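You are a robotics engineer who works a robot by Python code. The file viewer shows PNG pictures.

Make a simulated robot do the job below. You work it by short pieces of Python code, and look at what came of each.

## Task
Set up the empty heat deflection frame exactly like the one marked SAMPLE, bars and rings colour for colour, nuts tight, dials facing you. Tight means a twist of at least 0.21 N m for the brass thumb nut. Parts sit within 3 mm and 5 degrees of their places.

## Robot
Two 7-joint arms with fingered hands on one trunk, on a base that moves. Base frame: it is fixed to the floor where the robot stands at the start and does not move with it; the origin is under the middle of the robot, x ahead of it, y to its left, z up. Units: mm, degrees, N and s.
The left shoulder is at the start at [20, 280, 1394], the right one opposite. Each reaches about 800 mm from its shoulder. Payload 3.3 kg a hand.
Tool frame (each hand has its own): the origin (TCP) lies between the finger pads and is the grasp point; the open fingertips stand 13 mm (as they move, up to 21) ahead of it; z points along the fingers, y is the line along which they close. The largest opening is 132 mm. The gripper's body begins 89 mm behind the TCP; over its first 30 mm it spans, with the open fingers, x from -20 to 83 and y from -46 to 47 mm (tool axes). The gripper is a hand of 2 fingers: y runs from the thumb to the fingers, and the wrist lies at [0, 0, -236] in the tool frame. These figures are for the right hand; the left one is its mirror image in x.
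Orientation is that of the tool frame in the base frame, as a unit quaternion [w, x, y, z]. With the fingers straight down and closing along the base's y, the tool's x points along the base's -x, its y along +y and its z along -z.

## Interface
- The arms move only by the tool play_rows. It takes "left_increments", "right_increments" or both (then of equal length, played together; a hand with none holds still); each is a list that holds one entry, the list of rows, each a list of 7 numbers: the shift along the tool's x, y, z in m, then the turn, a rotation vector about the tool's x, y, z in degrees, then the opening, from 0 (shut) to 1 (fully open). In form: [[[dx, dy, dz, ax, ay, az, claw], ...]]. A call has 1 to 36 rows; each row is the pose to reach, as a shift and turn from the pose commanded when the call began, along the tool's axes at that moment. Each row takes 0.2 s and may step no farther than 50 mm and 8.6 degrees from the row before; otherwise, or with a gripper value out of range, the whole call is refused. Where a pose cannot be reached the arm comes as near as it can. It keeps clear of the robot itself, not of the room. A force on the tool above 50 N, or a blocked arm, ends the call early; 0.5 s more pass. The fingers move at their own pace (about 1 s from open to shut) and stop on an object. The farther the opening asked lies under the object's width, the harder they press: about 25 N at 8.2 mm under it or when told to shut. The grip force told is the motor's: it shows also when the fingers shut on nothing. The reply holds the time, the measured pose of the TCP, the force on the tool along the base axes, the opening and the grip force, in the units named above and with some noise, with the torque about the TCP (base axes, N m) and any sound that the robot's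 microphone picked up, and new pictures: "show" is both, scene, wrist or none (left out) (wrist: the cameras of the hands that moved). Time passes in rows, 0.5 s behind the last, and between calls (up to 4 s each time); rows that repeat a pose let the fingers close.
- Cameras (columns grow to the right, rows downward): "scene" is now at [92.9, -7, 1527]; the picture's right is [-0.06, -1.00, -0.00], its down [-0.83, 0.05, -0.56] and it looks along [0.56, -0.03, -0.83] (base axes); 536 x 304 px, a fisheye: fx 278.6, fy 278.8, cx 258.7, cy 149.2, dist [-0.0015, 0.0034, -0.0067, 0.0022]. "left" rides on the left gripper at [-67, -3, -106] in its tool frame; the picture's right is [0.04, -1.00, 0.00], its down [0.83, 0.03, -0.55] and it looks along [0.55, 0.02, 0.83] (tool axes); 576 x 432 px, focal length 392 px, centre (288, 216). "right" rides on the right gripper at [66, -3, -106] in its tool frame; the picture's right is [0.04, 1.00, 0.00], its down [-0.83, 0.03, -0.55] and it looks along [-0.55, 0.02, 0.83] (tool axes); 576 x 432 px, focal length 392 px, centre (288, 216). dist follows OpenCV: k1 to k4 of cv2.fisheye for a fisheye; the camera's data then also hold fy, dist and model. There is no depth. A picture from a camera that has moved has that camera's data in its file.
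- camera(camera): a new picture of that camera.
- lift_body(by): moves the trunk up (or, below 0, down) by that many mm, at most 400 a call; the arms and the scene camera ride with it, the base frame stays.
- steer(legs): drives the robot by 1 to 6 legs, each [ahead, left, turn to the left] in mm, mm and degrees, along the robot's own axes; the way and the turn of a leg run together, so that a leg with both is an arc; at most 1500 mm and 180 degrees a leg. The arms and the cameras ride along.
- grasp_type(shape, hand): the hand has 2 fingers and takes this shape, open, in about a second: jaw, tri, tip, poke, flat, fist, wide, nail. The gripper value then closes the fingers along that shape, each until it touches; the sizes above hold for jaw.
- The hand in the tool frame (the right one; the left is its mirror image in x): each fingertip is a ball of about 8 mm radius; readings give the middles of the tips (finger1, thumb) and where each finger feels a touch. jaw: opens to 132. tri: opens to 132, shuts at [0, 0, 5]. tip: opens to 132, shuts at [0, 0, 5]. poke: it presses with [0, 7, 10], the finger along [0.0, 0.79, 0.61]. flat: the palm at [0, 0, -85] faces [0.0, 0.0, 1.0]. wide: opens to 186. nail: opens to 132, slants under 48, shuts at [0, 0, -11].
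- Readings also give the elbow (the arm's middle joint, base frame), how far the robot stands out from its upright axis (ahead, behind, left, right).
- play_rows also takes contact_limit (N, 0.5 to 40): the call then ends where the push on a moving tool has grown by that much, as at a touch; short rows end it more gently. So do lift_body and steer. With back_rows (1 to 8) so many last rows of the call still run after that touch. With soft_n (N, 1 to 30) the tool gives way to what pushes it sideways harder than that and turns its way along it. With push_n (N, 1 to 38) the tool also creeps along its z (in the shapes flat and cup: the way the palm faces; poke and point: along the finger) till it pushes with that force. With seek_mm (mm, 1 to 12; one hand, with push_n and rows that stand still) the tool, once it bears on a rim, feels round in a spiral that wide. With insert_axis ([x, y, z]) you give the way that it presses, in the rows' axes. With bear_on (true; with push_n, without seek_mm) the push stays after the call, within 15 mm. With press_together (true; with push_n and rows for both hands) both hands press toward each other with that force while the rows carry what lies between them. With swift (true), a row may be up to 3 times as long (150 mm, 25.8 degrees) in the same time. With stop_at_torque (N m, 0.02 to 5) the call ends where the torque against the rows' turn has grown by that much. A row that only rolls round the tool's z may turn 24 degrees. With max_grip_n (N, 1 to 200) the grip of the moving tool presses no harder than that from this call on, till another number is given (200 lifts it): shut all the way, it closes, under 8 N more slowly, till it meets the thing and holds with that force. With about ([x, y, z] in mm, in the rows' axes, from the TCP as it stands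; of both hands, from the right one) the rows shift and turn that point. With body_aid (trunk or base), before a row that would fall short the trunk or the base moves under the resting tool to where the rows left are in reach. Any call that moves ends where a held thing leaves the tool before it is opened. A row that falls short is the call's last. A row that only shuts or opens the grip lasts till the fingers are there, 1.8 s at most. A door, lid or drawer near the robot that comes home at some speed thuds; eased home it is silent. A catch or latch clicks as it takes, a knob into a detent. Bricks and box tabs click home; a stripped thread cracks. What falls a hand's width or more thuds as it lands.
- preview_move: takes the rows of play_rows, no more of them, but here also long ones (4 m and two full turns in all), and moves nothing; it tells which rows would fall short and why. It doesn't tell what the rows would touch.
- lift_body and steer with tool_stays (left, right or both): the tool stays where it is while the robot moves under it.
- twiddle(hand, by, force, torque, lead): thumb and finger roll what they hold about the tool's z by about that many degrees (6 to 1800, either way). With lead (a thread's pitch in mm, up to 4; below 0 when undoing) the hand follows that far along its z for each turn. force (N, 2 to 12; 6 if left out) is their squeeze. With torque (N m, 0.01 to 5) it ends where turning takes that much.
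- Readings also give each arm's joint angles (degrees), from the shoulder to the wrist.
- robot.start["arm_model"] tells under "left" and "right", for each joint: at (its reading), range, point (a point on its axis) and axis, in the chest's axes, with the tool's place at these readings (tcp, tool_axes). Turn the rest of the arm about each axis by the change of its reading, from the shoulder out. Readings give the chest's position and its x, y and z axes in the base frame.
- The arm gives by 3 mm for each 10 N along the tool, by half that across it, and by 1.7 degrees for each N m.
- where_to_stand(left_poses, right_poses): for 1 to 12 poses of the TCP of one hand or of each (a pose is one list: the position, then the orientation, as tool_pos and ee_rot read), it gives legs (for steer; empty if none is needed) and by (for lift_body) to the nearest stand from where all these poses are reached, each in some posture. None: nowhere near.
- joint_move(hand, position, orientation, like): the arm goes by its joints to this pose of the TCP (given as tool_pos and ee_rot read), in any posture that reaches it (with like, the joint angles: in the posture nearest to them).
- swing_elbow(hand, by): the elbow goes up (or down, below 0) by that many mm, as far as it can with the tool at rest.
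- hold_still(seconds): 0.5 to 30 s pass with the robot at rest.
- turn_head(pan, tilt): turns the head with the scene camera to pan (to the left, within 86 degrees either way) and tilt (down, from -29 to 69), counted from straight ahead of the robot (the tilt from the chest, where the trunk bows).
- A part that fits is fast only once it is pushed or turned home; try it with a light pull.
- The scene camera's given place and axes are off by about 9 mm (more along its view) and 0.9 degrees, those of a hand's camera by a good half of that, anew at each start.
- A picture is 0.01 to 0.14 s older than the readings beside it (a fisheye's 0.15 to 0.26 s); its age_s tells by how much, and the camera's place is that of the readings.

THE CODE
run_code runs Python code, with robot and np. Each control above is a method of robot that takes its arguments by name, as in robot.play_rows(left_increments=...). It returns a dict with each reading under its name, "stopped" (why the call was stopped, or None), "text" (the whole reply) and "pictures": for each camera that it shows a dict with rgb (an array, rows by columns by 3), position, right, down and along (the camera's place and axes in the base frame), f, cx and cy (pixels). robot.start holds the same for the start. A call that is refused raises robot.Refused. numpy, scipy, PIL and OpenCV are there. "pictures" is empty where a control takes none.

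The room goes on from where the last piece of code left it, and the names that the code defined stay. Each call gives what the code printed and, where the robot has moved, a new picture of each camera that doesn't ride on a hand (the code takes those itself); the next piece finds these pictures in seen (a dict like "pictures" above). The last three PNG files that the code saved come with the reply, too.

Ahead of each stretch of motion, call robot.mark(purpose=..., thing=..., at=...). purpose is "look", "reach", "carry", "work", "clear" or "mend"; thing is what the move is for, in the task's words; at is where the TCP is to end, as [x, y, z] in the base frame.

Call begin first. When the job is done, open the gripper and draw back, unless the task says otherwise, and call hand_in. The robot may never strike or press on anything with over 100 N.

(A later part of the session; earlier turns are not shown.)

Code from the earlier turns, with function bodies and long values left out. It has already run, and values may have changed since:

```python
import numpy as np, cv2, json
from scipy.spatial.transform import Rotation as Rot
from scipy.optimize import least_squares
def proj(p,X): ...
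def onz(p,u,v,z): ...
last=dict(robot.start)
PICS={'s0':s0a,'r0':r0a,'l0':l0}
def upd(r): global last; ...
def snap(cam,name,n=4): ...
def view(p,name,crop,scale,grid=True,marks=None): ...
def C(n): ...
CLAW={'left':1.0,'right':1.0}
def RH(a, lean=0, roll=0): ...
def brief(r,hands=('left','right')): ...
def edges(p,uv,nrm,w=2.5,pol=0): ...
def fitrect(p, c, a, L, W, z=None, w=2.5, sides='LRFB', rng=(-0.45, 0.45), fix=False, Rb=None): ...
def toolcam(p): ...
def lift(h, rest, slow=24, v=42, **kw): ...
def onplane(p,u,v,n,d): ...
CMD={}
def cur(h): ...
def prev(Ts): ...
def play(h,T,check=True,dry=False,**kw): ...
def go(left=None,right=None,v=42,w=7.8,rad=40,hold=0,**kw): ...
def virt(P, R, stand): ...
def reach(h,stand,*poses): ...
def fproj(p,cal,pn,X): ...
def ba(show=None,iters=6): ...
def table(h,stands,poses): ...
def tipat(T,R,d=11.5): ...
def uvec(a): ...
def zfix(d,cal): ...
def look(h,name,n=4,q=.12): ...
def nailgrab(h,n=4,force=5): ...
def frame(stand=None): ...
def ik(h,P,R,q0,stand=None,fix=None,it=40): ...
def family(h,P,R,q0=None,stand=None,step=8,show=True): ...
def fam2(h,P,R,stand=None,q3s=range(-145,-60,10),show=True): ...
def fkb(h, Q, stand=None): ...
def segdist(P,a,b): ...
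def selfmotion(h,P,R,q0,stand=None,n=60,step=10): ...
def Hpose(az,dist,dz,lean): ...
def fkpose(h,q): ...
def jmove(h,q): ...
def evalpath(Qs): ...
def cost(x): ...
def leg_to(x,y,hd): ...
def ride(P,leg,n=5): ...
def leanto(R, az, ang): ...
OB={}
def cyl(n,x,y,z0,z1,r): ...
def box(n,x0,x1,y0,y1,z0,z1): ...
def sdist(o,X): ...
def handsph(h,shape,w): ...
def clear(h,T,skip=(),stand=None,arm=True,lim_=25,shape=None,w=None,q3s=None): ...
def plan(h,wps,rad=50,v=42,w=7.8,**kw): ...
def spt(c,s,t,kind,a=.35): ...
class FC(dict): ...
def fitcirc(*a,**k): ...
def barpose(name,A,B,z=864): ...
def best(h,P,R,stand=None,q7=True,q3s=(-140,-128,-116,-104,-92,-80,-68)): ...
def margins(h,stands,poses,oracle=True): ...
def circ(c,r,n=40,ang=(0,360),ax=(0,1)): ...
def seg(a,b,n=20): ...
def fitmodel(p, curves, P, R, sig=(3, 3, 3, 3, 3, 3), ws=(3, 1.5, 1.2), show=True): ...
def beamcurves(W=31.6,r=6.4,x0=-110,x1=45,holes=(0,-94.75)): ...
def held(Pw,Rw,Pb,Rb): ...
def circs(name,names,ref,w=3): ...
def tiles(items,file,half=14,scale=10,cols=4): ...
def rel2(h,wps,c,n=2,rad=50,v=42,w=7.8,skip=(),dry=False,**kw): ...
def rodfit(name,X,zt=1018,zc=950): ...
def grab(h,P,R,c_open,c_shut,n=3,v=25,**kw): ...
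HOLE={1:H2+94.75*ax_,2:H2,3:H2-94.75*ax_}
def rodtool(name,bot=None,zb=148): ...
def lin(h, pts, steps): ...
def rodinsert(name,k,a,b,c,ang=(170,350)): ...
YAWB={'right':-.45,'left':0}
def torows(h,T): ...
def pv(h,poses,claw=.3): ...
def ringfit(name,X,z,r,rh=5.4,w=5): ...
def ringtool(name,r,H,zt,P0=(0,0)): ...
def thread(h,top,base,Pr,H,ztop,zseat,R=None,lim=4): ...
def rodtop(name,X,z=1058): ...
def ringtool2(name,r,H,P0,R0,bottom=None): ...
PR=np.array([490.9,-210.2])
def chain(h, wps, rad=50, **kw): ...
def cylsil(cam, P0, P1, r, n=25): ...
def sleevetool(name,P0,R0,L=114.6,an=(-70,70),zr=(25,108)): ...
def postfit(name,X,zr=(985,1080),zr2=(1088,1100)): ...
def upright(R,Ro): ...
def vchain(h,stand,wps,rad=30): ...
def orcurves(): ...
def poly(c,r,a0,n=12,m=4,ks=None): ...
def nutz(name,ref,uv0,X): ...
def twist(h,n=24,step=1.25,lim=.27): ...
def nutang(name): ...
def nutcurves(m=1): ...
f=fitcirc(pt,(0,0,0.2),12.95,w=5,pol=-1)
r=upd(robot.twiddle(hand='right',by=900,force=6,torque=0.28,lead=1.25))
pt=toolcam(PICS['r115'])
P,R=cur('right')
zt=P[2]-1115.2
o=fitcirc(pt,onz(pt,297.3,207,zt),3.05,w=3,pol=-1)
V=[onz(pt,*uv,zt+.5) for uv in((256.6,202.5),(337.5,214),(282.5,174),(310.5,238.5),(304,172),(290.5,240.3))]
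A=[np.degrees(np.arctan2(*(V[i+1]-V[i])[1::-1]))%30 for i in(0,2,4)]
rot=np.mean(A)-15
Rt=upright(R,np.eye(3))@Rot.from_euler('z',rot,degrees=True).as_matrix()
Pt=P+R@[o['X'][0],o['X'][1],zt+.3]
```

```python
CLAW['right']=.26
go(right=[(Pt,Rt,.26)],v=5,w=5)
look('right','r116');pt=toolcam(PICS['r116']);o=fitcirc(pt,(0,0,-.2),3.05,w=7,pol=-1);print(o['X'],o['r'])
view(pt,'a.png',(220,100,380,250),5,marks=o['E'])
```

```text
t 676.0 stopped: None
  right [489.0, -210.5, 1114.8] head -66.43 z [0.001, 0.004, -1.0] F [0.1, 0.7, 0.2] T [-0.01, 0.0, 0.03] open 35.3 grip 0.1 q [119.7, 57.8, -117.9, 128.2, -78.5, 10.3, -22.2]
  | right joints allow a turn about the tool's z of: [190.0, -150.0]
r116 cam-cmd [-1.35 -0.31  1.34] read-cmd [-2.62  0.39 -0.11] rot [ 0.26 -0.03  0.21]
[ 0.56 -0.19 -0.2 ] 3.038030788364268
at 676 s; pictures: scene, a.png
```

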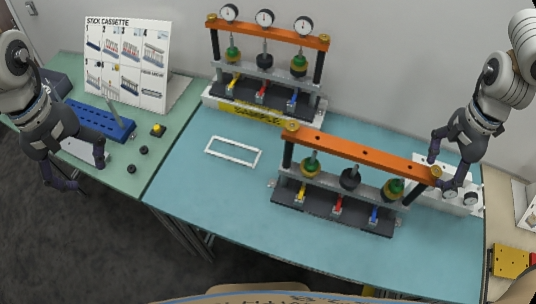

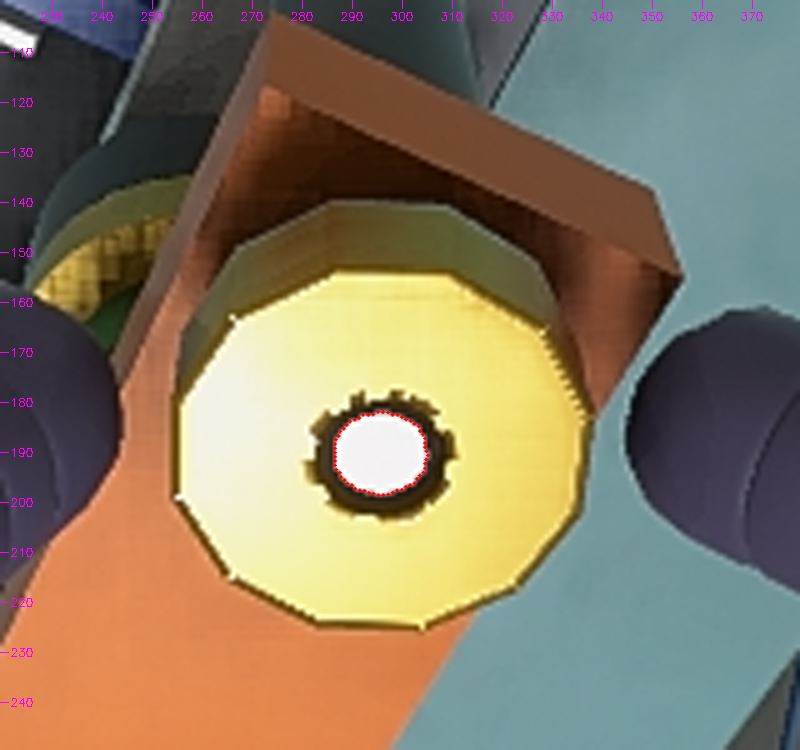

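```python
P,R=cur('right');Pt=P+R@[0,-.2,.5]
r=play('right',(np.array([Pt]*3),np.array([R]*3),np.array([.1,.1,.1])),max_grip_n=25)
r=twist('right',n=20,step=1.25,lim=.28)
look('right','r117');view(C('r117'),'a.png',(220,100,380,250),5)
for n in('r116','r117'): print(n,nutang(n))
```

```text
t 677.2 stopped: None
  right [490.0, -211.0, 1115.4] head -66.43 z [0.001, 0.004, -1.0] F [-0.3, -0.1, -0.6] T [0.02, 0.0, 0.0] open 25.5 grip 11.6 q [120.9, 57.6, -119.7, 128.1, -77.5, 10.5, -22.4]
  | left_mean force: [0.24, 0.46, 0.1]
  | right_mean force: [-0.45, -0.21, 0.7]
  | right_touch: [[-1.5, 14.5, 5.4], [0.4, -13.7, 4.0]]
  | right joints allow a turn about the tool's z of: [190.0, -150.0]
t 681.7 stopped: None
  right [489.9, -211.2, 1114.9] head -91.30 z [-0.001, 0.001, -1.0] F [1.0, 1.1, 0.0] T [-0.03, 0.03, 0.11] open 24.5 grip 25.0 q [123.1, 56.9, -122.9, 128.0, -75.6, 11.0, 2.5]
  | right_touch: [[-0.6, 13.3, 4.4], [-1.1, -12.5, 2.9]]
  | right joints allow a turn about the tool's z of: [170.0, -170.0]
r117 cam-read [ 1.43  0.75 -0.3 ]
r116 (np.float64(8.503723672892718), np.float64(-66.40598011622238))
r117 (np.float64(29.53720385217592), np.float64(-91.36924265500606))
at 682 s; pictures: scene, a.png
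```

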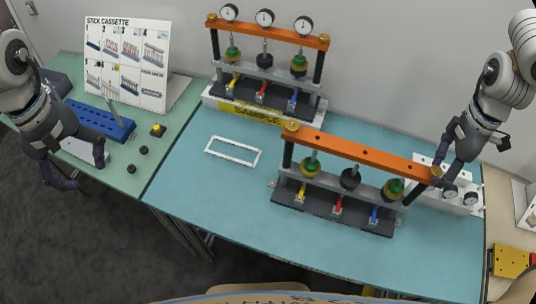

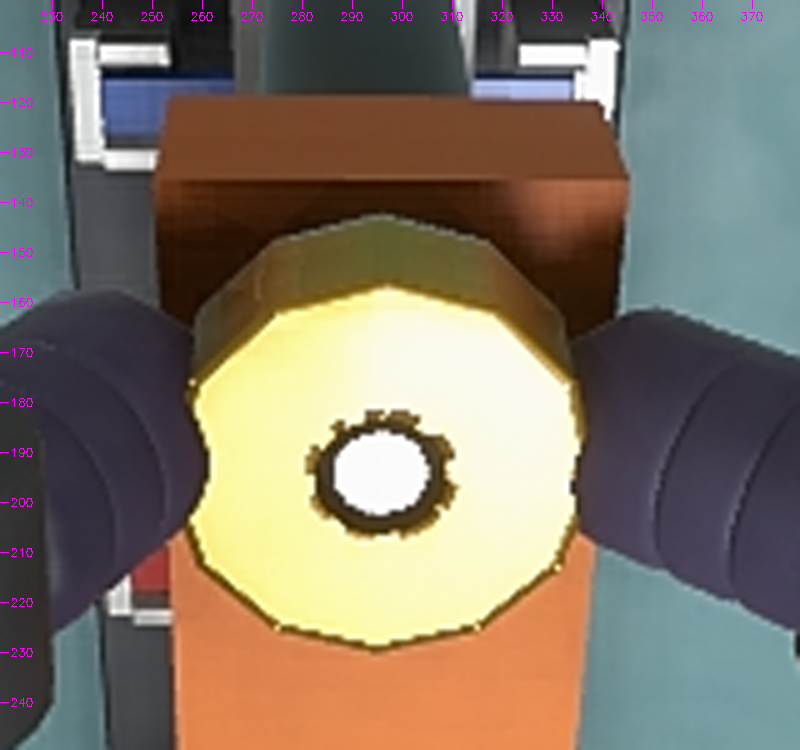

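```python
r=twist('right',n=24,step=1.25,lim=.19)
T_=[upd(robot.hold_still(seconds=.5))['right_torque'] for i in range(4)];print(T_,np.mean(T_,0),last['right_finger_force'])
look('right','r118');view(C('r118'),'a.png',(220,100,380,250),5)
print(nutang('r118'))
```

```text
t 686.1 stopped: stopped in row 14 (right hand): the torque grew by the amount asked; the commanded pose is now the measured one
  right [489.3, -210.1, 1113.7] head -106.51 z [-0.008, -0.003, -1.0] F [-0.2, -2.0, 1.4] T [-0.01, 0.02, 0.23] open 22.1 grip 25.2 q [122.0, 56.5, -121.5, 127.7, -76.5, 11.1, 17.9]
  | right_touch: [[-0.7, 13.1, 4.5], [-0.1, -13.3, 3.3]]
  | right joints allow a turn about the tool's z of: [150.0, -190.0]
  | stopped in row 14 (right hand): the torque grew by the amount asked; the commanded pose is now the measured one
[[0.03, 0.03, 0.23], [-0.01, 0.03, 0.24], [0.0, -0.01, 0.24], [0.02, 0.02, 0.24]] [0.01 0.02 0.24] 24.4
r118 cam-read [ 0.22 -0.19  0.2 ]
(np.float64(28.37533656007035), np.float64(-106.56970329103942))
at 688 s; pictures: scene, a.png
```

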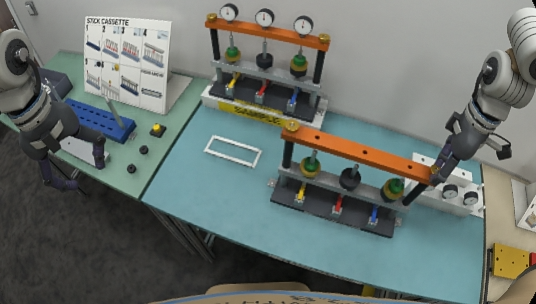

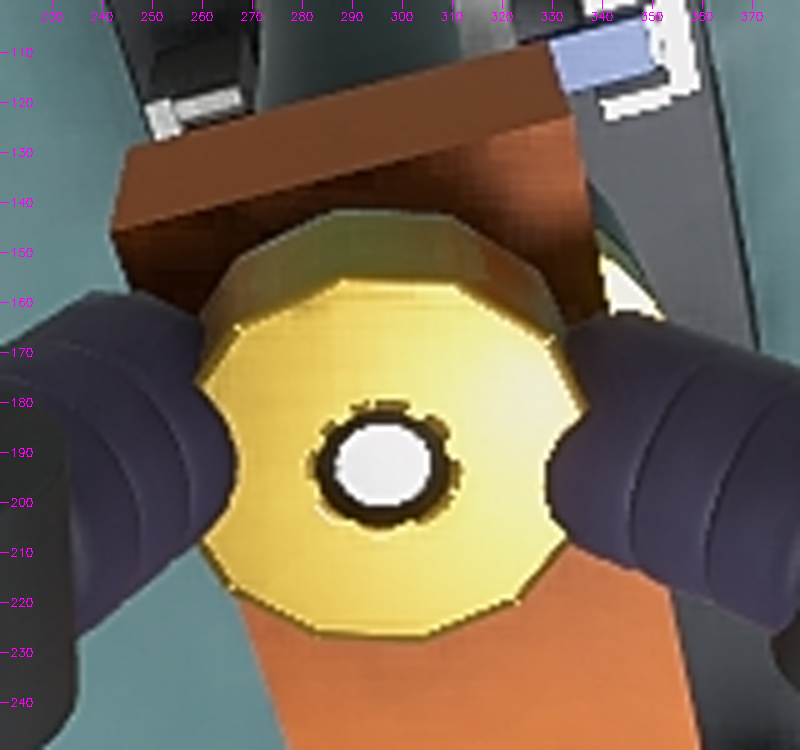

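```python
r=twist('right',n=6,step=1.1,lim=.10)
T_=[upd(robot.hold_still(seconds=.5))['right_torque'] for i in range(4)];print(T_,np.mean(T_,0),last['right_finger_force'])
look('right','r119');view(C('r119'),'a.png',(220,100,380,250),5)
print(nutang('r119'))
```

```text
t 691.0 stopped: None
  right [489.4, -210.1, 1113.9] head -113.00 z [-0.009, -0.004, -1.0] F [0.2, 1.4, -0.4] T [-0.02, -0.04, 0.33] open 22.1 grip 25.1 q [121.7, 56.8, -121.0, 127.7, -76.8, 11.1, 24.1]
  | right_touch: [[-0.7, 11.6, 3.9], [0.9, -13.6, 2.4]]
  | right joints allow a turn about the tool's z of: [140.0, -190.0]
[[-0.04, -0.01, 0.32], [0.0, 0.03, 0.36], [0.0, 0.05, 0.31], [-0.01, 0.03, 0.3]] [-0.01  0.03  0.32] 24.9
r119 cam-read [ 2.32 -0.27  0.26]
(np.float64(25.160352629463148), np.float64(-112.97663095672023))
at 693 s; pictures: scene, a.png
```

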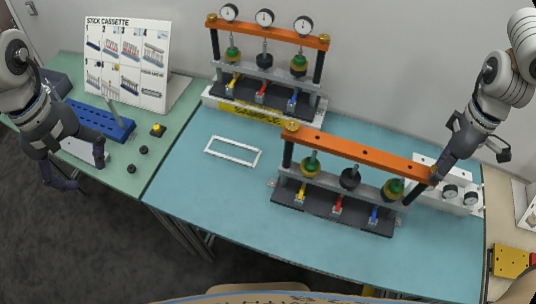

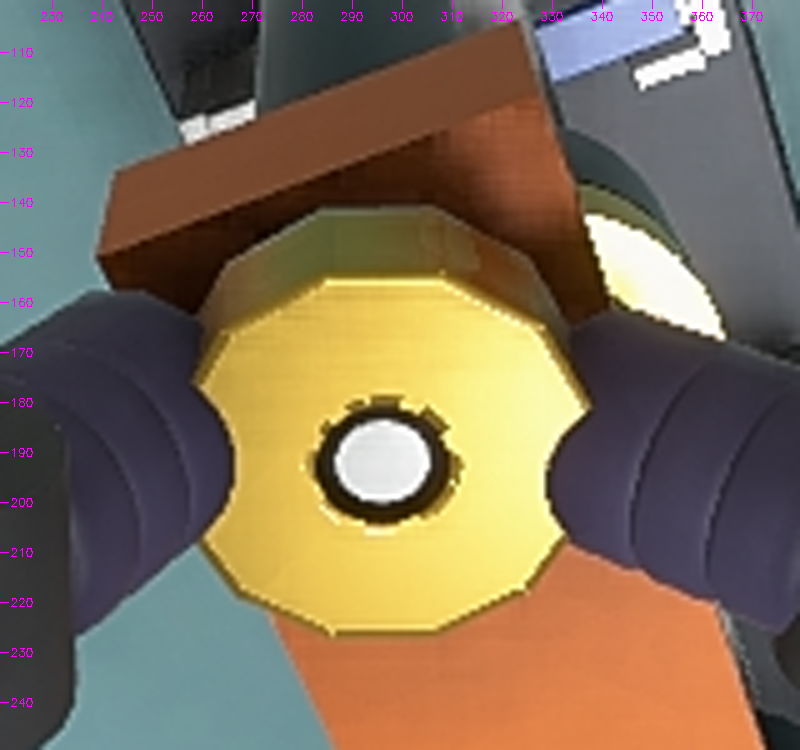

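```python
cyl('nutR',*PR,1100,1116,14)
robot.mark(purpose='reach',thing='first dial',at=[581,-283,947])
P,R=cur('right')
wps=[(P+[0,0,48],R,.32),((575,-280,1150),RH(200),.42),((581,-283.1,1050),RH(180),.46),((581,-283.1,992),RH(180),.46)]
rel2('right',wps,.32,n=2,rad=[22,45,20],skip=('nutR',))
look('right','r120');p=C('r120')
mk=np.vstack([proj(p,circ((572.5,-283.1,942.5),21,24,ax=(1,2))[0]),proj(p,circ((590.5,-283.1,942.5),21,24,ax=(1,2))[0])])
view(p,'a.png',(0,0,576,432),1.5)
view(p,'b.png',(210,50,380,220),5.5,marks=mk)
```

```text
14 rows; every row is in reach
near: [(15, 'orangeTop', 'finger', 0), (16, 'postR', 'finger', 0), (19, 'dial2', 'finger', 13), (20, 'dial1', 'finger', 13)]
t 697.2 stopped: None
  right [580.6, -284.3, 991.8] head 179.43 z [0.002, -0.0, -1.0] F [0.0, 0.3, 0.4] T [-0.02, -0.03, 0.01] open 60.5 grip 0.1 q [99.1, 60.3, -125.0, 94.7, -62.4, 2.0, 57.7]
  | right joints allow a turn about the tool's z of: [120.0, -230.0]
r120 cam-cmd [-0.18  0.58 -0.79] read-cmd [-0.4 -1.2 -0.2] rot [-0.02 -0.22 -0.58]
at 697 s; pictures: scene, a.png, b.png
```

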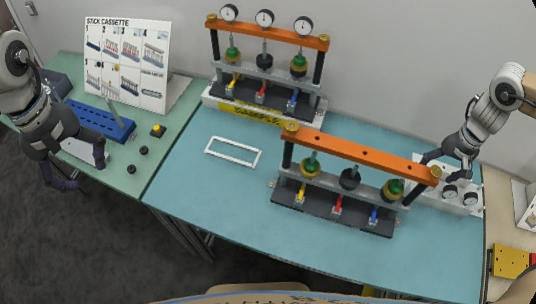

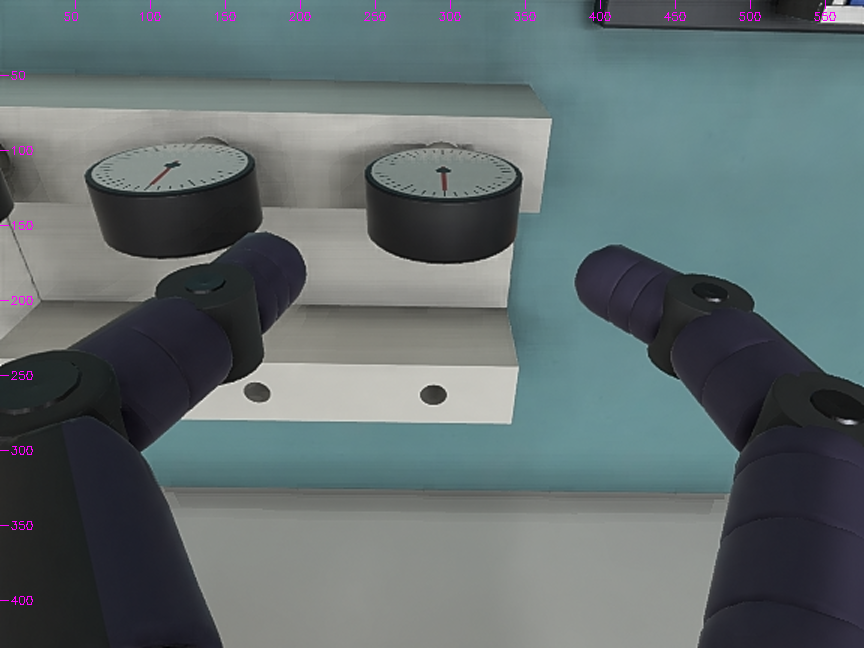

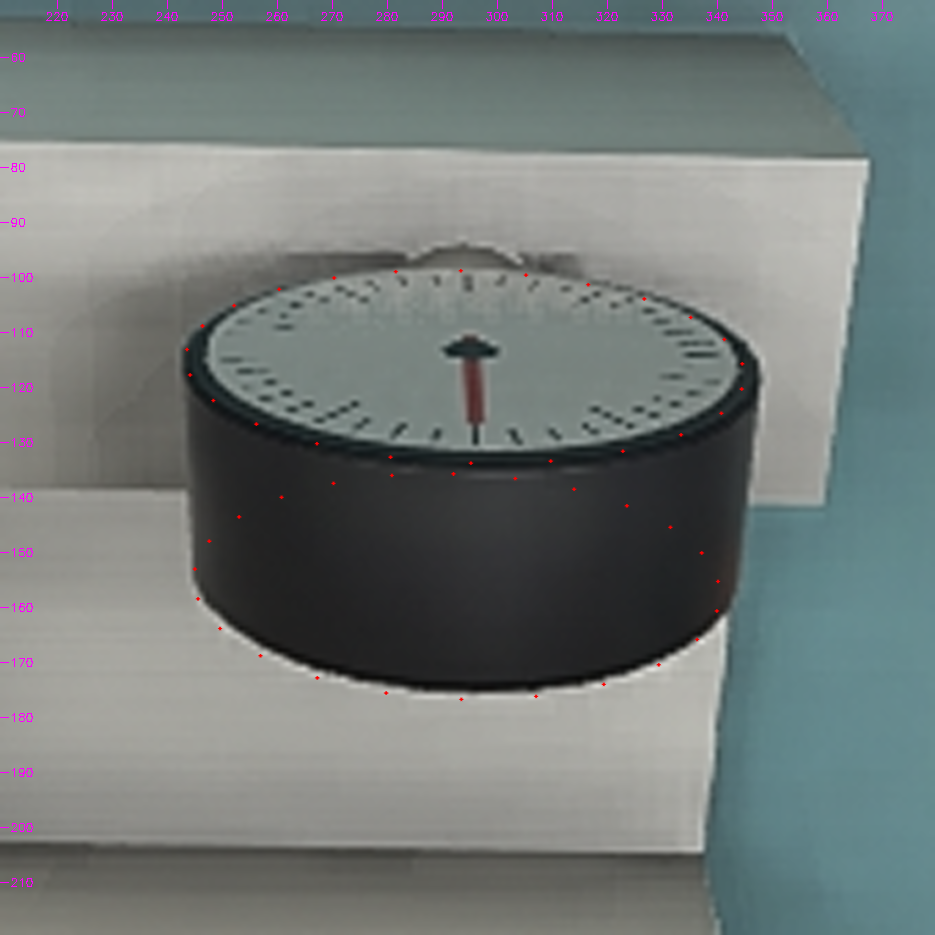

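```python
def dialcurves(r=22,T=18,front=(160,380),back=(195,345)):
    # dial frame: x out of the face, z down; angles in the y-z plane (270 = top)
    return [circ((T/2,0,0),r,50,ang=front,ax=(1,2)),circ((-T/2,0,0),r,40,ang=back,ax=(1,2))]
def dialfit(items,x0):
    x=np.array(x0,float) # x,y,z,heading,r,T
    def pts(x,p,kind):
        R=RH(x[3]);cam=R.T@(p['position']-x[:3])
        cs=kind(x[4],x[5])+cylsil(cam,(-x[5]/2+2,0,0),(x[5]/2-2,0,0),x[4],8)
        return np.vstack([c[0] for c in cs])@R.T+x[:3],np.vstack([c[1] for c in cs])@R.T
    for w in(4,2.5,1.5):
        D=[]
        for p,kind in items:
            X,Tn=pts(x,p,kind);uv=proj(p,X);t=proj(p,X+.1*Tn)-uv;nr=np.c_[t[:,1],-t[:,0]];nr/=np.linalg.norm(nr,axis=1)[:,None];E,g=edges(p,uv,nr,w);D.append((E,nr,g>6))
        f=lambda x:np.concatenate([((proj(p,pts(x,p,k)[0])-E)*nr).sum(1)[m]/.5 for (p,k),(E,nr,m) in zip(items,D)]+[(x-x0)/np.array([3,3,3,4,1.5,2])])
        o=least_squares(f,x,loss='cauchy');x=o.x
    print(x,np.median(abs(o.fun))*.5,np.sqrt(np.diag(np.linalg.inv(o.jac.T@o.jac))));return x,[proj(p,pts(x,p,k)[0]) for p,k in items]
kf=lambda r,T:[circ((T/2,0,0),r,12,ang=(150,195),ax=(1,2)),circ((T/2,0,0),r,12,ang=(-15,30),ax=(1,2)),circ((-T/2,0,0),r,40,ang=(195,345),ax=(1,2)),circ((T/2+.6,0,0),19.8,40,ang=(180,360),ax=(1,2))]
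x,U=dialfit([(p,kf)],np.array([581.3,-282.6,942.5,180,22,18]))
view(p,'a.png',(230,80,360,190),7,marks=U[0])
p2=C('r52');R_=RH(x[3]);mk=np.vstack([proj(p2,circ((s*x[5]/2,0,0),x[4],30,ax=(1,2))[0]@R_.T+x[:3]) for s in(1,-1)])
view(p2,'b.png',(430,50,540,160),7,marks=mk)
p2=C('r78');mk=np.vstack([proj(p2,circ((s*x[5]/2,0,0),x[4],30,ax=(1,2))[0]@R_.T+x[:3]+[1*k,-75*k,0]) for s in(1,-1) for k in(1,2)])
view(p2,'c.png',(320,250,460,420),5,marks=mk)
```

```text
[ 580.62 -282.54  943.63  180.54   21.51   16.73] 0.146183037672184 [0.26 0.05 0.58 0.16 0.1  0.08]
at 697 s; pictures: a.png, b.png, c.png
```

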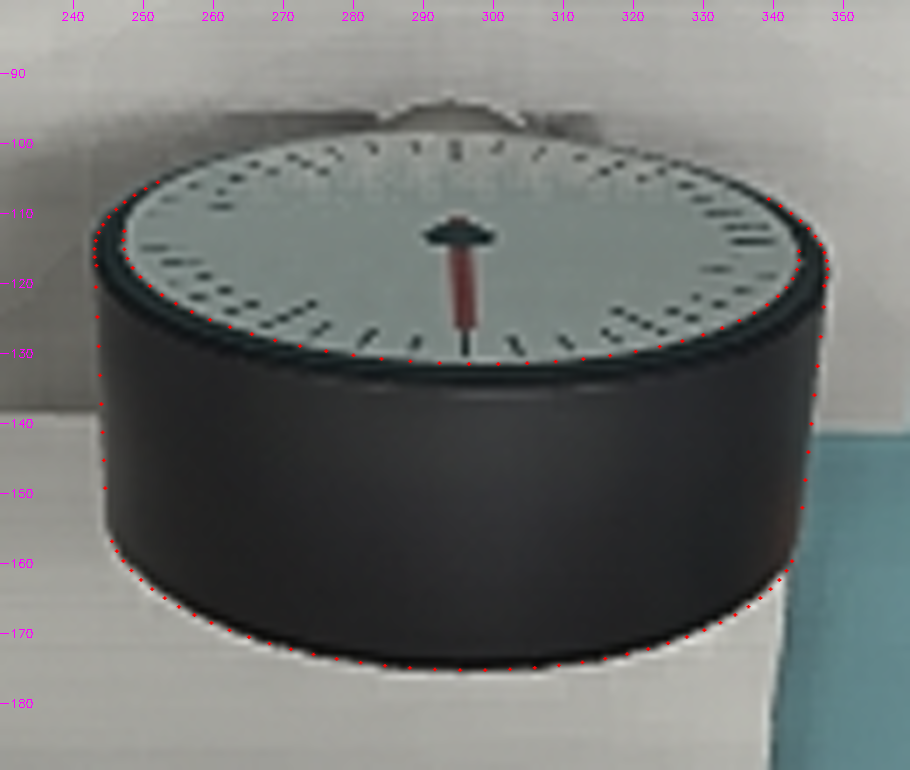

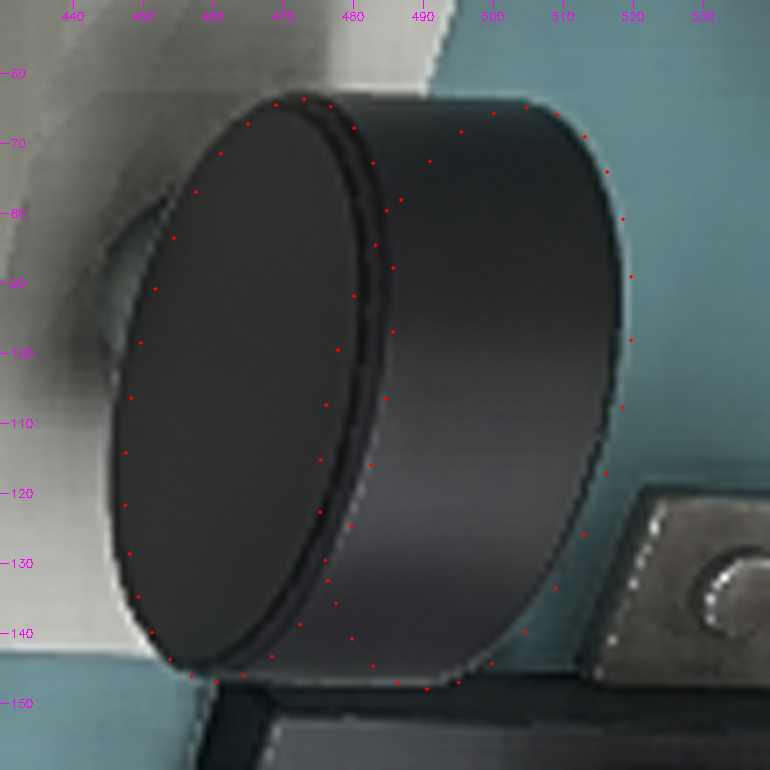

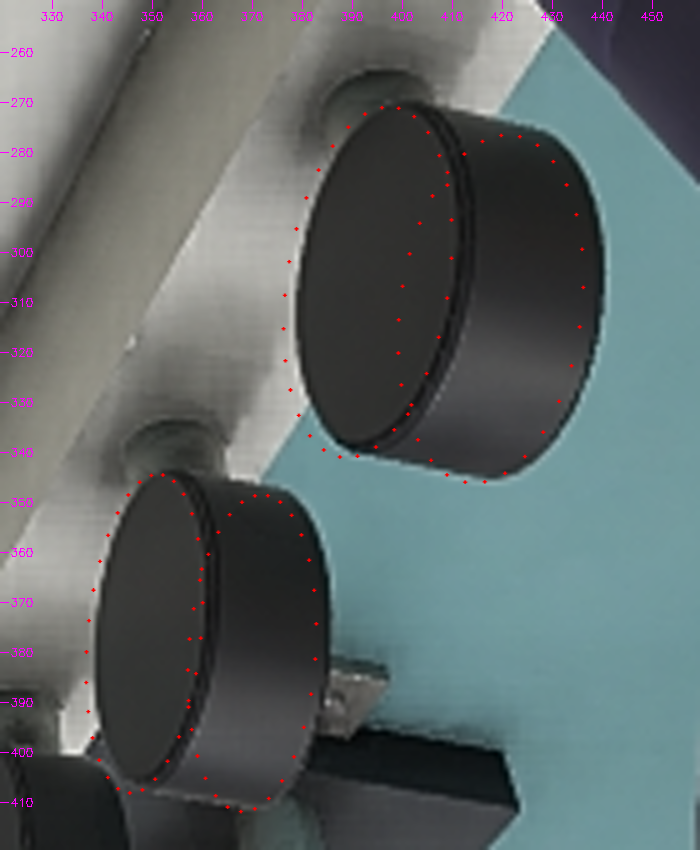

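```python
r=grab('right',(580.9,-282.5,946.5),RH(180.5),.40,0.22,n=3,max_grip_n=15)
look('right','r121');pt=toolcam(PICS['r121'])
def dialtool(name,P0,R0,sig=(2,2,2,.3,.3,3)):
    pt=toolcam(PICS[name]);r,T=21.5,16.7
    cs=[circ((-T/2,0,0),r,40,ang=(215,325),ax=(1,2)),circ((T/2+.6,0,0),19.8,40,ang=(180,360),ax=(1,2)),circ((T/2+.6,0,0),19.8,30,ang=(0,180),ax=(1,2))]
    return fitmodel(pt,cs,P0,R0,sig=sig,ws=(5,2.5,1.5))
Pd,Rd,uv=dialtool('r121',(0,0,3.3),np.eye(3))
view(pt,'a.png',(190,100,400,280),4.5,marks=uv)
```

```text
t 699.5 stopped: None
  right [580.6, -283.1, 946.3] head -179.77 z [0.0, 0.0, -1.0] F [-0.2, -0.6, 0.5] T [-0.02, 0.0, 0.02] open 40.0 grip 15.3 q [91.0, 57.5, -125.2, 89.2, -55.3, 0.7, 55.2]
  | left_mean force: [0.14, -0.08, 0.03]
  | right_mean force: [0.16, 0.61, -0.29]
  | right_touch: [[-0.5, 23.8, 3.9], [0.5, -21.1, 4.3]]
  | right joints allow a turn about the tool's z of: [120.0, -230.0]
r121 cam-cmd [ 0.37 -0.1   0.45] read-cmd [-0.3 -0.6 -0.2] rot [-0.05 -0.03 -0.22]
fit [0.59 0.6  3.1 ] turn [ 0.    0.11 -0.04] res [(40, 0.11), (40, 0.11), (29, 0.15)] sd [0.09 0.05 0.15 0.3  0.11 0.14]
at 700 s; pictures: scene, a.png
```

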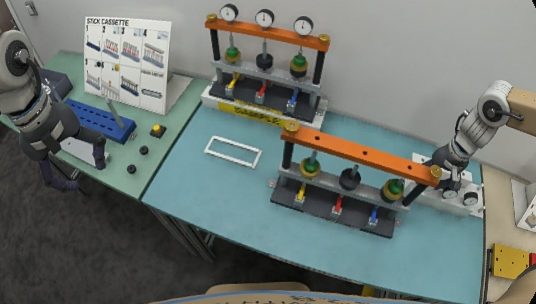

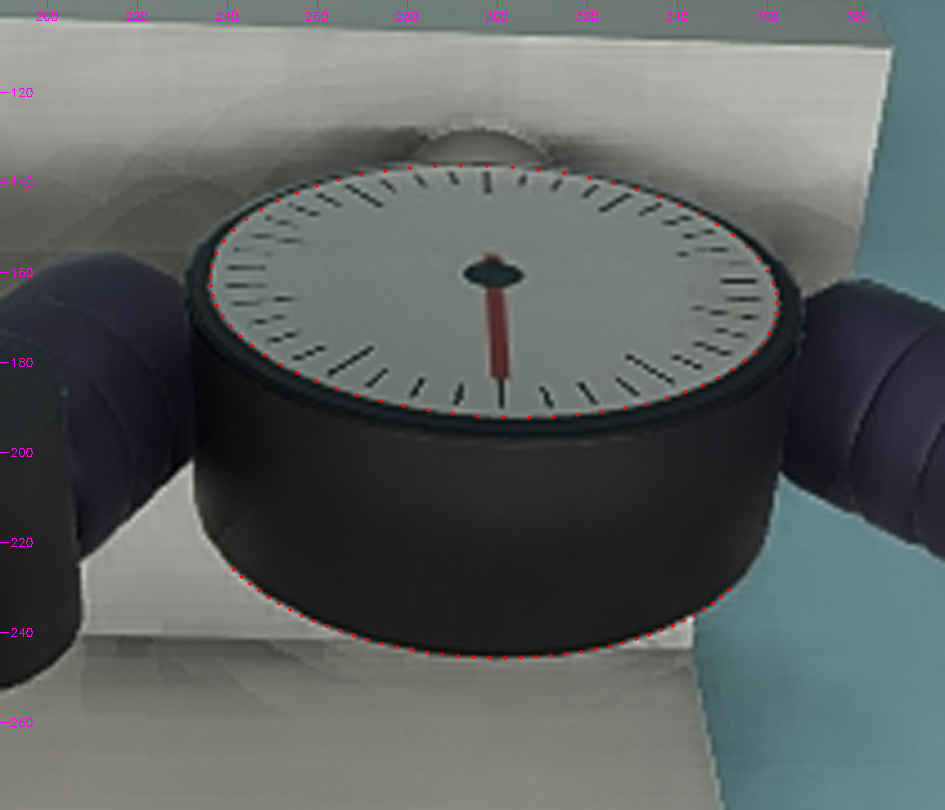

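```python
OB.pop('dial1',None);P,R=cur('right')
robot.mark(purpose='carry',thing='first dial',at=[490,32,1134])
RD=RH(180.35)
wps=[(P+[0,0,110],R),((575,-110,1205),RD),((505,28,1208),RD),((*HOLE[1],1200),RD)]
plan('right',wps,rad=[40,70,10],v=38)
r=lift('right',wps,slow=24,rad=[40,70,10],v=38)
look('right','r122');p=C('r122');Pd,Rd,uv=dialtool('r122',Pd,Rd,sig=(2,2,2,.3,4,3))
view(p,'a.png',(220,60,380,260),5,marks=np.vstack([uv,proj(p,circ((*HOLE[1],1100),5.3,12)[0])]))
view(p,'b.png',(270,80,320,140),15)
```

```text
16 rows; every row is in reach
near: [(13, 'dial2', 'finger', 0)]
t 704.1 stopped: None
  right [484.4, 29.6, 1200.5] head -179.77 z [-0.004, -0.0, -1.0] F [0.3, -0.9, -0.2] T [0.05, 0.03, -0.01] open 39.6 grip 14.6 q [125.2, 9.3, -114.2, 92.9, -70.4, 33.6, 105.2]
  | right_touch: [[-0.1, 22.7, 4.4], [0.8, -21.4, 4.0]]
  | right joints allow a turn about the tool's z of: [70.0, -290.0]
r122 cam-cmd [-4.08 -1.21  1.05] read-cmd [-5.32 -2.15  0.5 ] rot [-0.03  0.16 -0.03]
fit [0.84 0.64 2.62] turn [ 0.    0.92 -0.07] res [(40, 0.13), (40, 0.13), (20, 0.29)] sd [0.11 0.06 0.17 0.3  0.14 0.19]
at 704 s; pictures: scene, a.png, b.png
```

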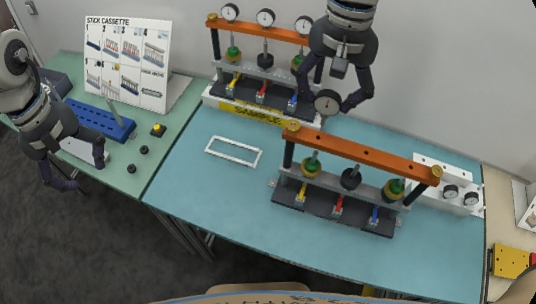

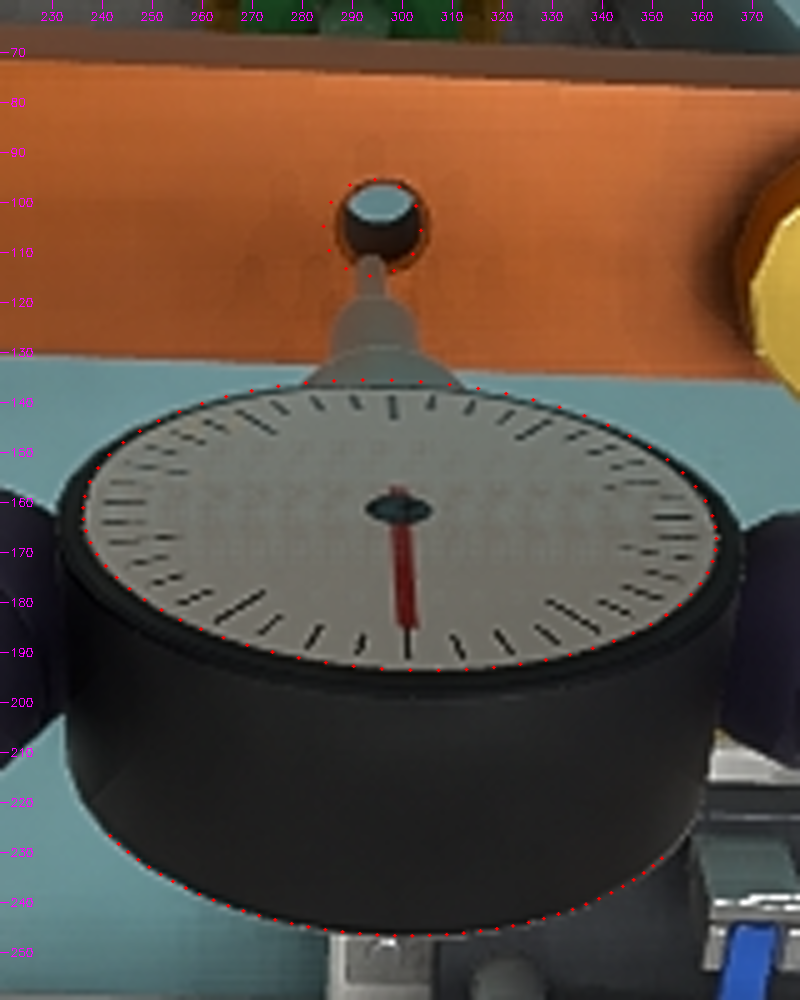

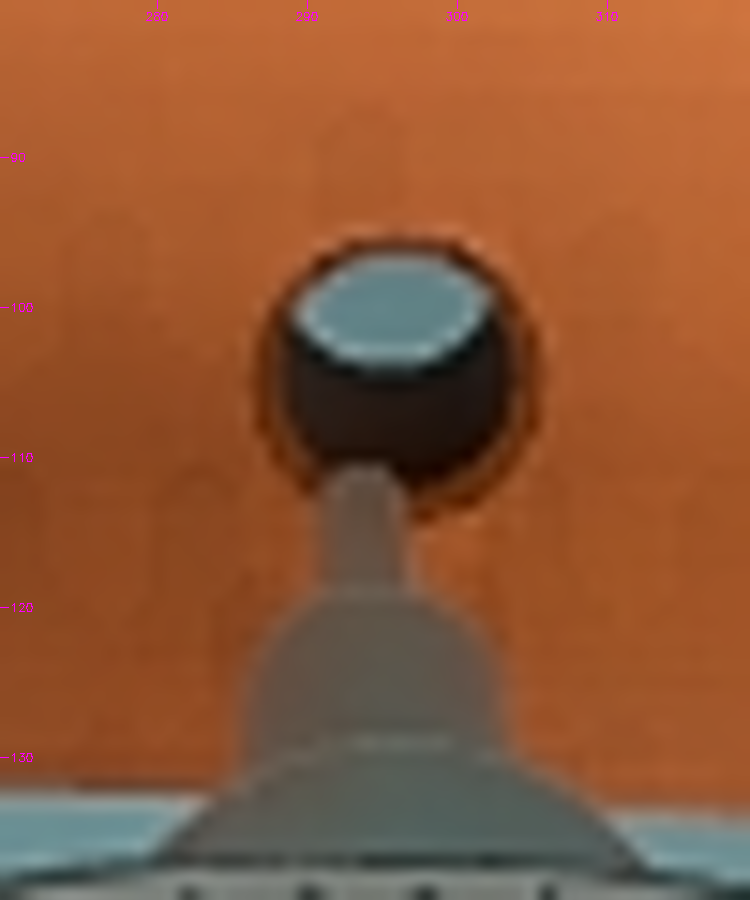

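```python
pt=toolcam(PICS['r122']);P,R=cur('right')
for nm,uv,r_ in(('collar',(295.2,128.7),7),('stem',(294.4,118.4),4),('tip',(293.8,110.4),1.5)):
    print(nm,onplane(pt,*uv,(1,0,0),.6+r_))
for z in(52,58,64):
    s=fitcirc(pt,onz(pt,294.5,126.5,z),4,w=1.5,ang=(-80,80));print(z,s['X'],s['r'],s['rms'])
h=fitcirc(p,onz(p,296,104.8,1099.8),5.3,w=1.5);h2=fitcirc(p,h['X']-[0,0,1],4.3,w=1.2);print(h['X'],h['r'],h2['X'],h2['r'])
rc=fitrect(p,(490,-63,1099.8),90.35,324,32,sides='LR',rng=(.1,.38));print(rc,P,np.degrees(np.arctan2(R[1,0],R[0,0])))
```

```text
collar [ 7.6   0.07 35.42]
stem [ 4.6   0.28 55.33]
tip [ 2.1   0.46 73.29]
52 [ 1.98  0.33 52.  ] 3.784631337349947 0.20126741492908462
58 [-0.31  0.56 58.  ] 3.931468627486556 0.20103283186212884
64 [-2.59  0.78 64.  ] 4.067259074469131 0.20221813490543028
[ 490.11   32.85 1099.8 ] 5.069512833559071 [ 489.63   32.9  1098.8 ] 4.296623274462339
(array([489.94, -63.  ,  90.18, 324.  ,  32.09]), 0.07, {'L': 40, 'R': 34}) [ 485.77   30.44 1200.82] -179.67805733003703
at 704 s; pictures: none, as the robot has not moved
```

```python
def dialin(hole,e,R):
    A=np.array(hole[:2])-(R@np.array(e))[:2];print('TCP',A)
    go(right=[((*A,1186),R),((*A,1163),R)],v=14,rad=5)
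    return play('right',lin('right',[((*A,1150),None),((*A,1140),None),((*A,1129),None)],[2.5,5,1.6]),contact_limit=4)
r=dialin((489.65,32.9),(.6,.45,55),R)
look('right','r123');p=C('r123');snap('scene','s123')
Pd,Rd,uv=dialtool('r123',Pd,Rd,sig=(2,2,2,.3,4,3));P,R=cur('right');print(P+R@Pd,np.degrees(Rot.from_matrix(RH(180.35).T@R@Rd).as_rotvec()))
view(p,'a.png',(160,60,440,290),3.5)
```

```text
TCP [490.41  32.48]
t 705.6 stopped: None
  right [491.2, 32.2, 1162.0] head -179.77 z [-0.002, -0.0, -1.0] F [-1.2, 0.1, -0.3] T [-0.01, 0.01, -0.04] open 39.6 grip 14.8 q [120.1, 9.1, -115.6, 92.6, -68.2, 28.6, 105.7]
  | right_touch: [[-0.1, 22.5, 4.2], [-0.4, -21.0, 3.9]]
  | right joints allow a turn about the tool's z of: [70.0, -290.0]
t 708.7 stopped: stopped in row 13 (right hand): the force on the tool changed by as much as was asked; the commanded pose now lies on the row's line, as far along as the tool got
  right [489.7, 31.6, 1135.0] head -179.77 z [-0.004, -0.0, -1.0] F [-0.9, -1.0, 1.2] T [-0.03, -0.01, -0.04] open 39.6 grip 15.0 q [116.5, 9.0, -116.3, 92.9, -66.8, 25.0, 106.3]
  | right_touch: [[-0.3, 23.1, 3.7], [-0.3, -20.6, 3.5]]
  | right joints allow a turn about the tool's z of: [70.0, -290.0]
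  | stopped in row 13 (right hand): the force on the tool changed by as much as was asked; the commanded pose now lies on the row's line, as far along as the tool got
r123 cam-read [0.06 2.04 1.73]
fit [0.49 0.45 2.49] turn [-0.    2.01  0.08] res [(39, 0.15), (40, 0.12), (30, 0.21)] sd [0.08 0.04 0.14 0.3  0.12 0.15]
[ 489.24   33.58 1133.81] [ 0.1   3.28 -0.05]
at 709 s; pictures: scene, a.png
```

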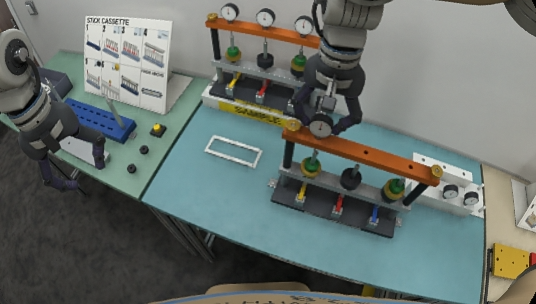

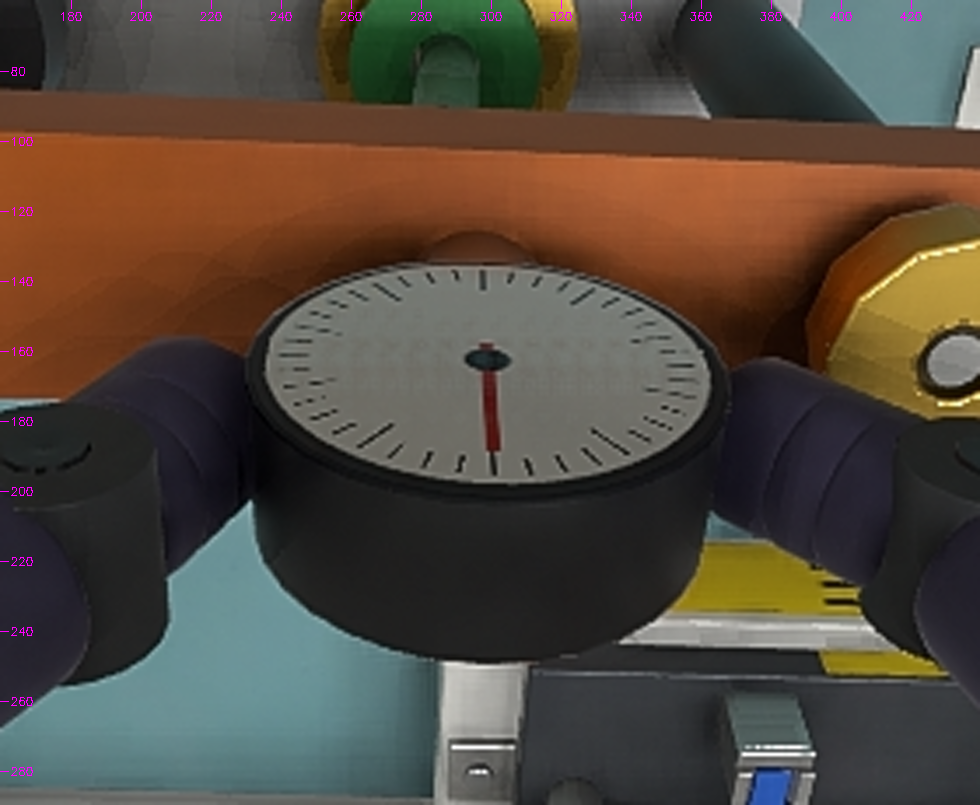

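```python
box('dialA',481,499,11,55,1100,1156)
robot.mark(purpose='reach',thing='second dial',at=[581,-358,947])
P,R=cur('right')
wps=[(P+[0,0,52],R,.4),((570,-110,1180),RH(180.5),.42),((582,-345,1075),RH(180.5),.44),((581.3,-357.6,1030),RH(180.5),.44),((581.3,-357.6,990),RH(180.5),.44)]
YAWB['right']=0
rel2('right',wps,.4,n=2,rad=[20,70,30,15],skip=('dialA',))
look('right','r124');p=C('r124')
x,U=dialfit([(p,kf)],np.array([581.3,-357.6,943.3,180.5,21.5,16.7]))
view(p,'a.png',(210,60,380,200),5.5,marks=U[0])
```

```text
16 rows; every row is in reach
near: [(18, 'dial2', 'finger', 15), (19, 'dial3', 'finger', 15), (19, 'nutL', 'finger', 0), (22, 'postL', 'finger', 0)]
t 714.0 stopped: None
  right [584.5, -357.4, 989.7] head -179.20 z [-0.002, 0.002, -1.0] F [0.1, 0.0, -0.2] T [0.02, -0.02, -0.04] open 57.0 grip 0.1 q [101.3, 69.6, -126.2, 89.0, -64.1, 4.3, 42.0]
  | right joints allow a turn about the tool's z of: [130.0, -220.0]
r124 cam-cmd [3.47 0.68 0.32] read-cmd [ 3.2  0.2 -0.3] rot [0.13 0.03 0.3 ]
[ 580.5  -357.2   944.35  180.54   21.49   16.71] 0.12992696560567113 [0.23 0.05 0.56 0.14 0.09 0.08]
at 714 s; pictures: scene, a.png
```

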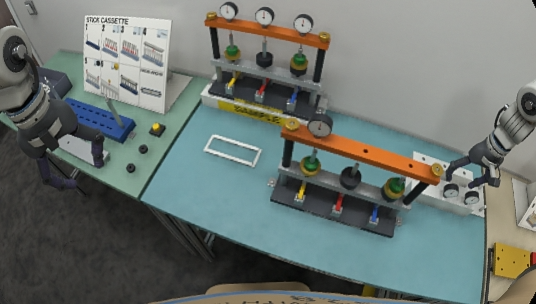

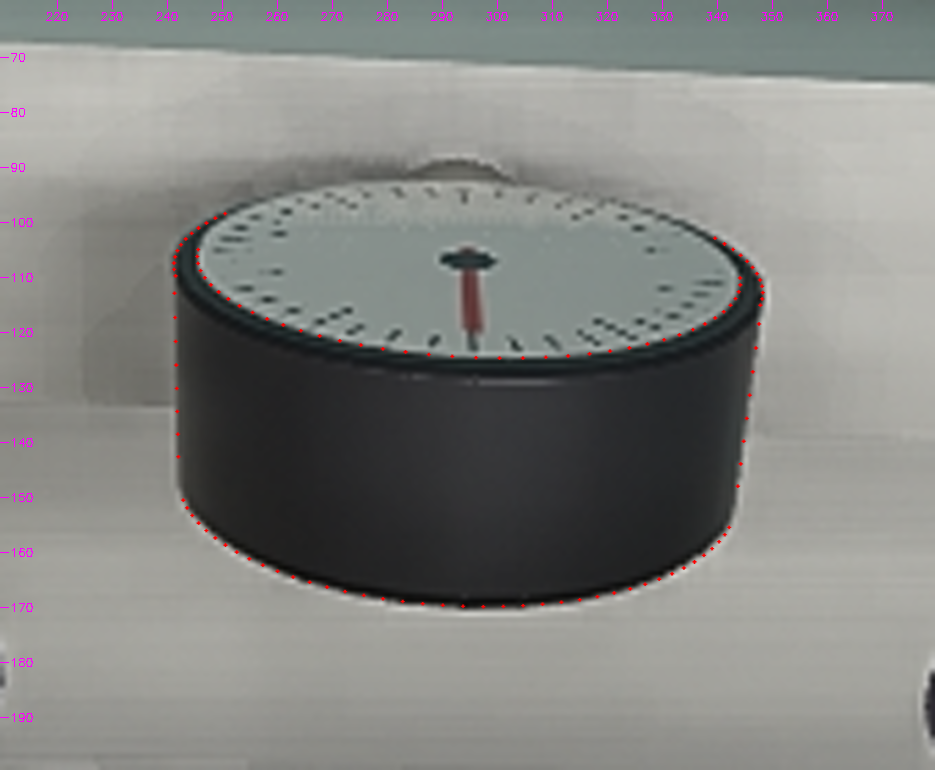

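```python
r=grab('right',(580.7,-357.2,947),RH(180.55),.40,0.22,n=3,max_grip_n=15)
look('right','r125');Pd,Rd,uv=dialtool('r125',(0,0,3.3),np.eye(3))
assert 36<r['right_opening']<44 and r['right_finger_force']>5 and abs(Pd[0])<3.5 and 0.5<Pd[2]<5.5
OB.pop('dial2',None);P,R=cur('right')
robot.mark(purpose='carry',thing='second dial',at=[490,-63,1135])
wps=[(P+[0,0,110],R),((575,-200,1205),RD),((505,-68,1208),RD),((*HOLE[2],1200),RD)]
plan('right',wps,rad=[40,70,10],v=38)
r=lift('right',wps,slow=24,rad=[40,70,10],v=38)
look('right','r126');p=C('r126');Pd2,Rd2,uv=dialtool('r126',Pd,Rd,sig=(2,2,2,.3,4,3))
view(p,'a.png',(40,40,560,280),2)
view(p,'b.png',(270,80,320,140),15)
```

```text
t 716.4 stopped: None
  right [580.1, -358.5, 945.7] head -179.66 z [0.002, 0.006, -1.0] F [0.7, 0.3, -0.5] T [-0.03, 0.02, -0.02] open 39.7 grip 14.8 q [92.6, 67.5, -126.4, 86.0, -55.5, 3.1, 42.6]
  | left_mean force: [0.05, -0.08, 0.0]
  | right_mean force: [0.17, 0.11, -0.27]
  | right_touch: [[0.6, 22.1, 3.9], [0.1, -22.0, 2.4]]
  | right joints allow a turn about the tool's z of: [130.0, -220.0]
r125 cam-cmd [ 0.3   0.36 -1.62] read-cmd [-0.6 -1.3 -1.3] rot [ 0.24 -0.2  -0.15]
fit [-0.37 -0.39  2.02] turn [ 0.    0.91 -0.01] res [(40, 0.12), (40, 0.14), (30, 0.07)] sd [0.08 0.04 0.14 0.3  0.11 0.14]
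15 rows; every row is in reach
near: [(13, 'dial3', 'finger', 0)]
t 721.2 stopped: None
  right [488.7, -61.8, 1197.6] head -179.66 z [0.0, -0.002, -1.0] F [0.4, 0.0, -1.4] T [0.0, 0.0, -0.01] open 39.8 grip 15.0 q [130.1, 26.5, -116.4, 110.9, -70.8, 30.4, 104.6]
  | right_touch: [[0.0, 21.3, 4.5], [0.0, -22.2, 2.7]]
  | right joints allow a turn about the tool's z of: [70.0, -280.0]
r126 cam-cmd [-0.3   1.01 -1.31] read-cmd [-1.6  1.2 -2.4] rot [-0.07  0.07 -0.01]
fit [-0.62 -0.25  1.83] turn [-0.    0.18 -0.01] res [(40, 0.18), (40, 0.13), (28, 0.15)] sd [0.09 0.05 0.15 0.3  0.12 0.15]
at 721 s; pictures: scene, a.png, b.png
```

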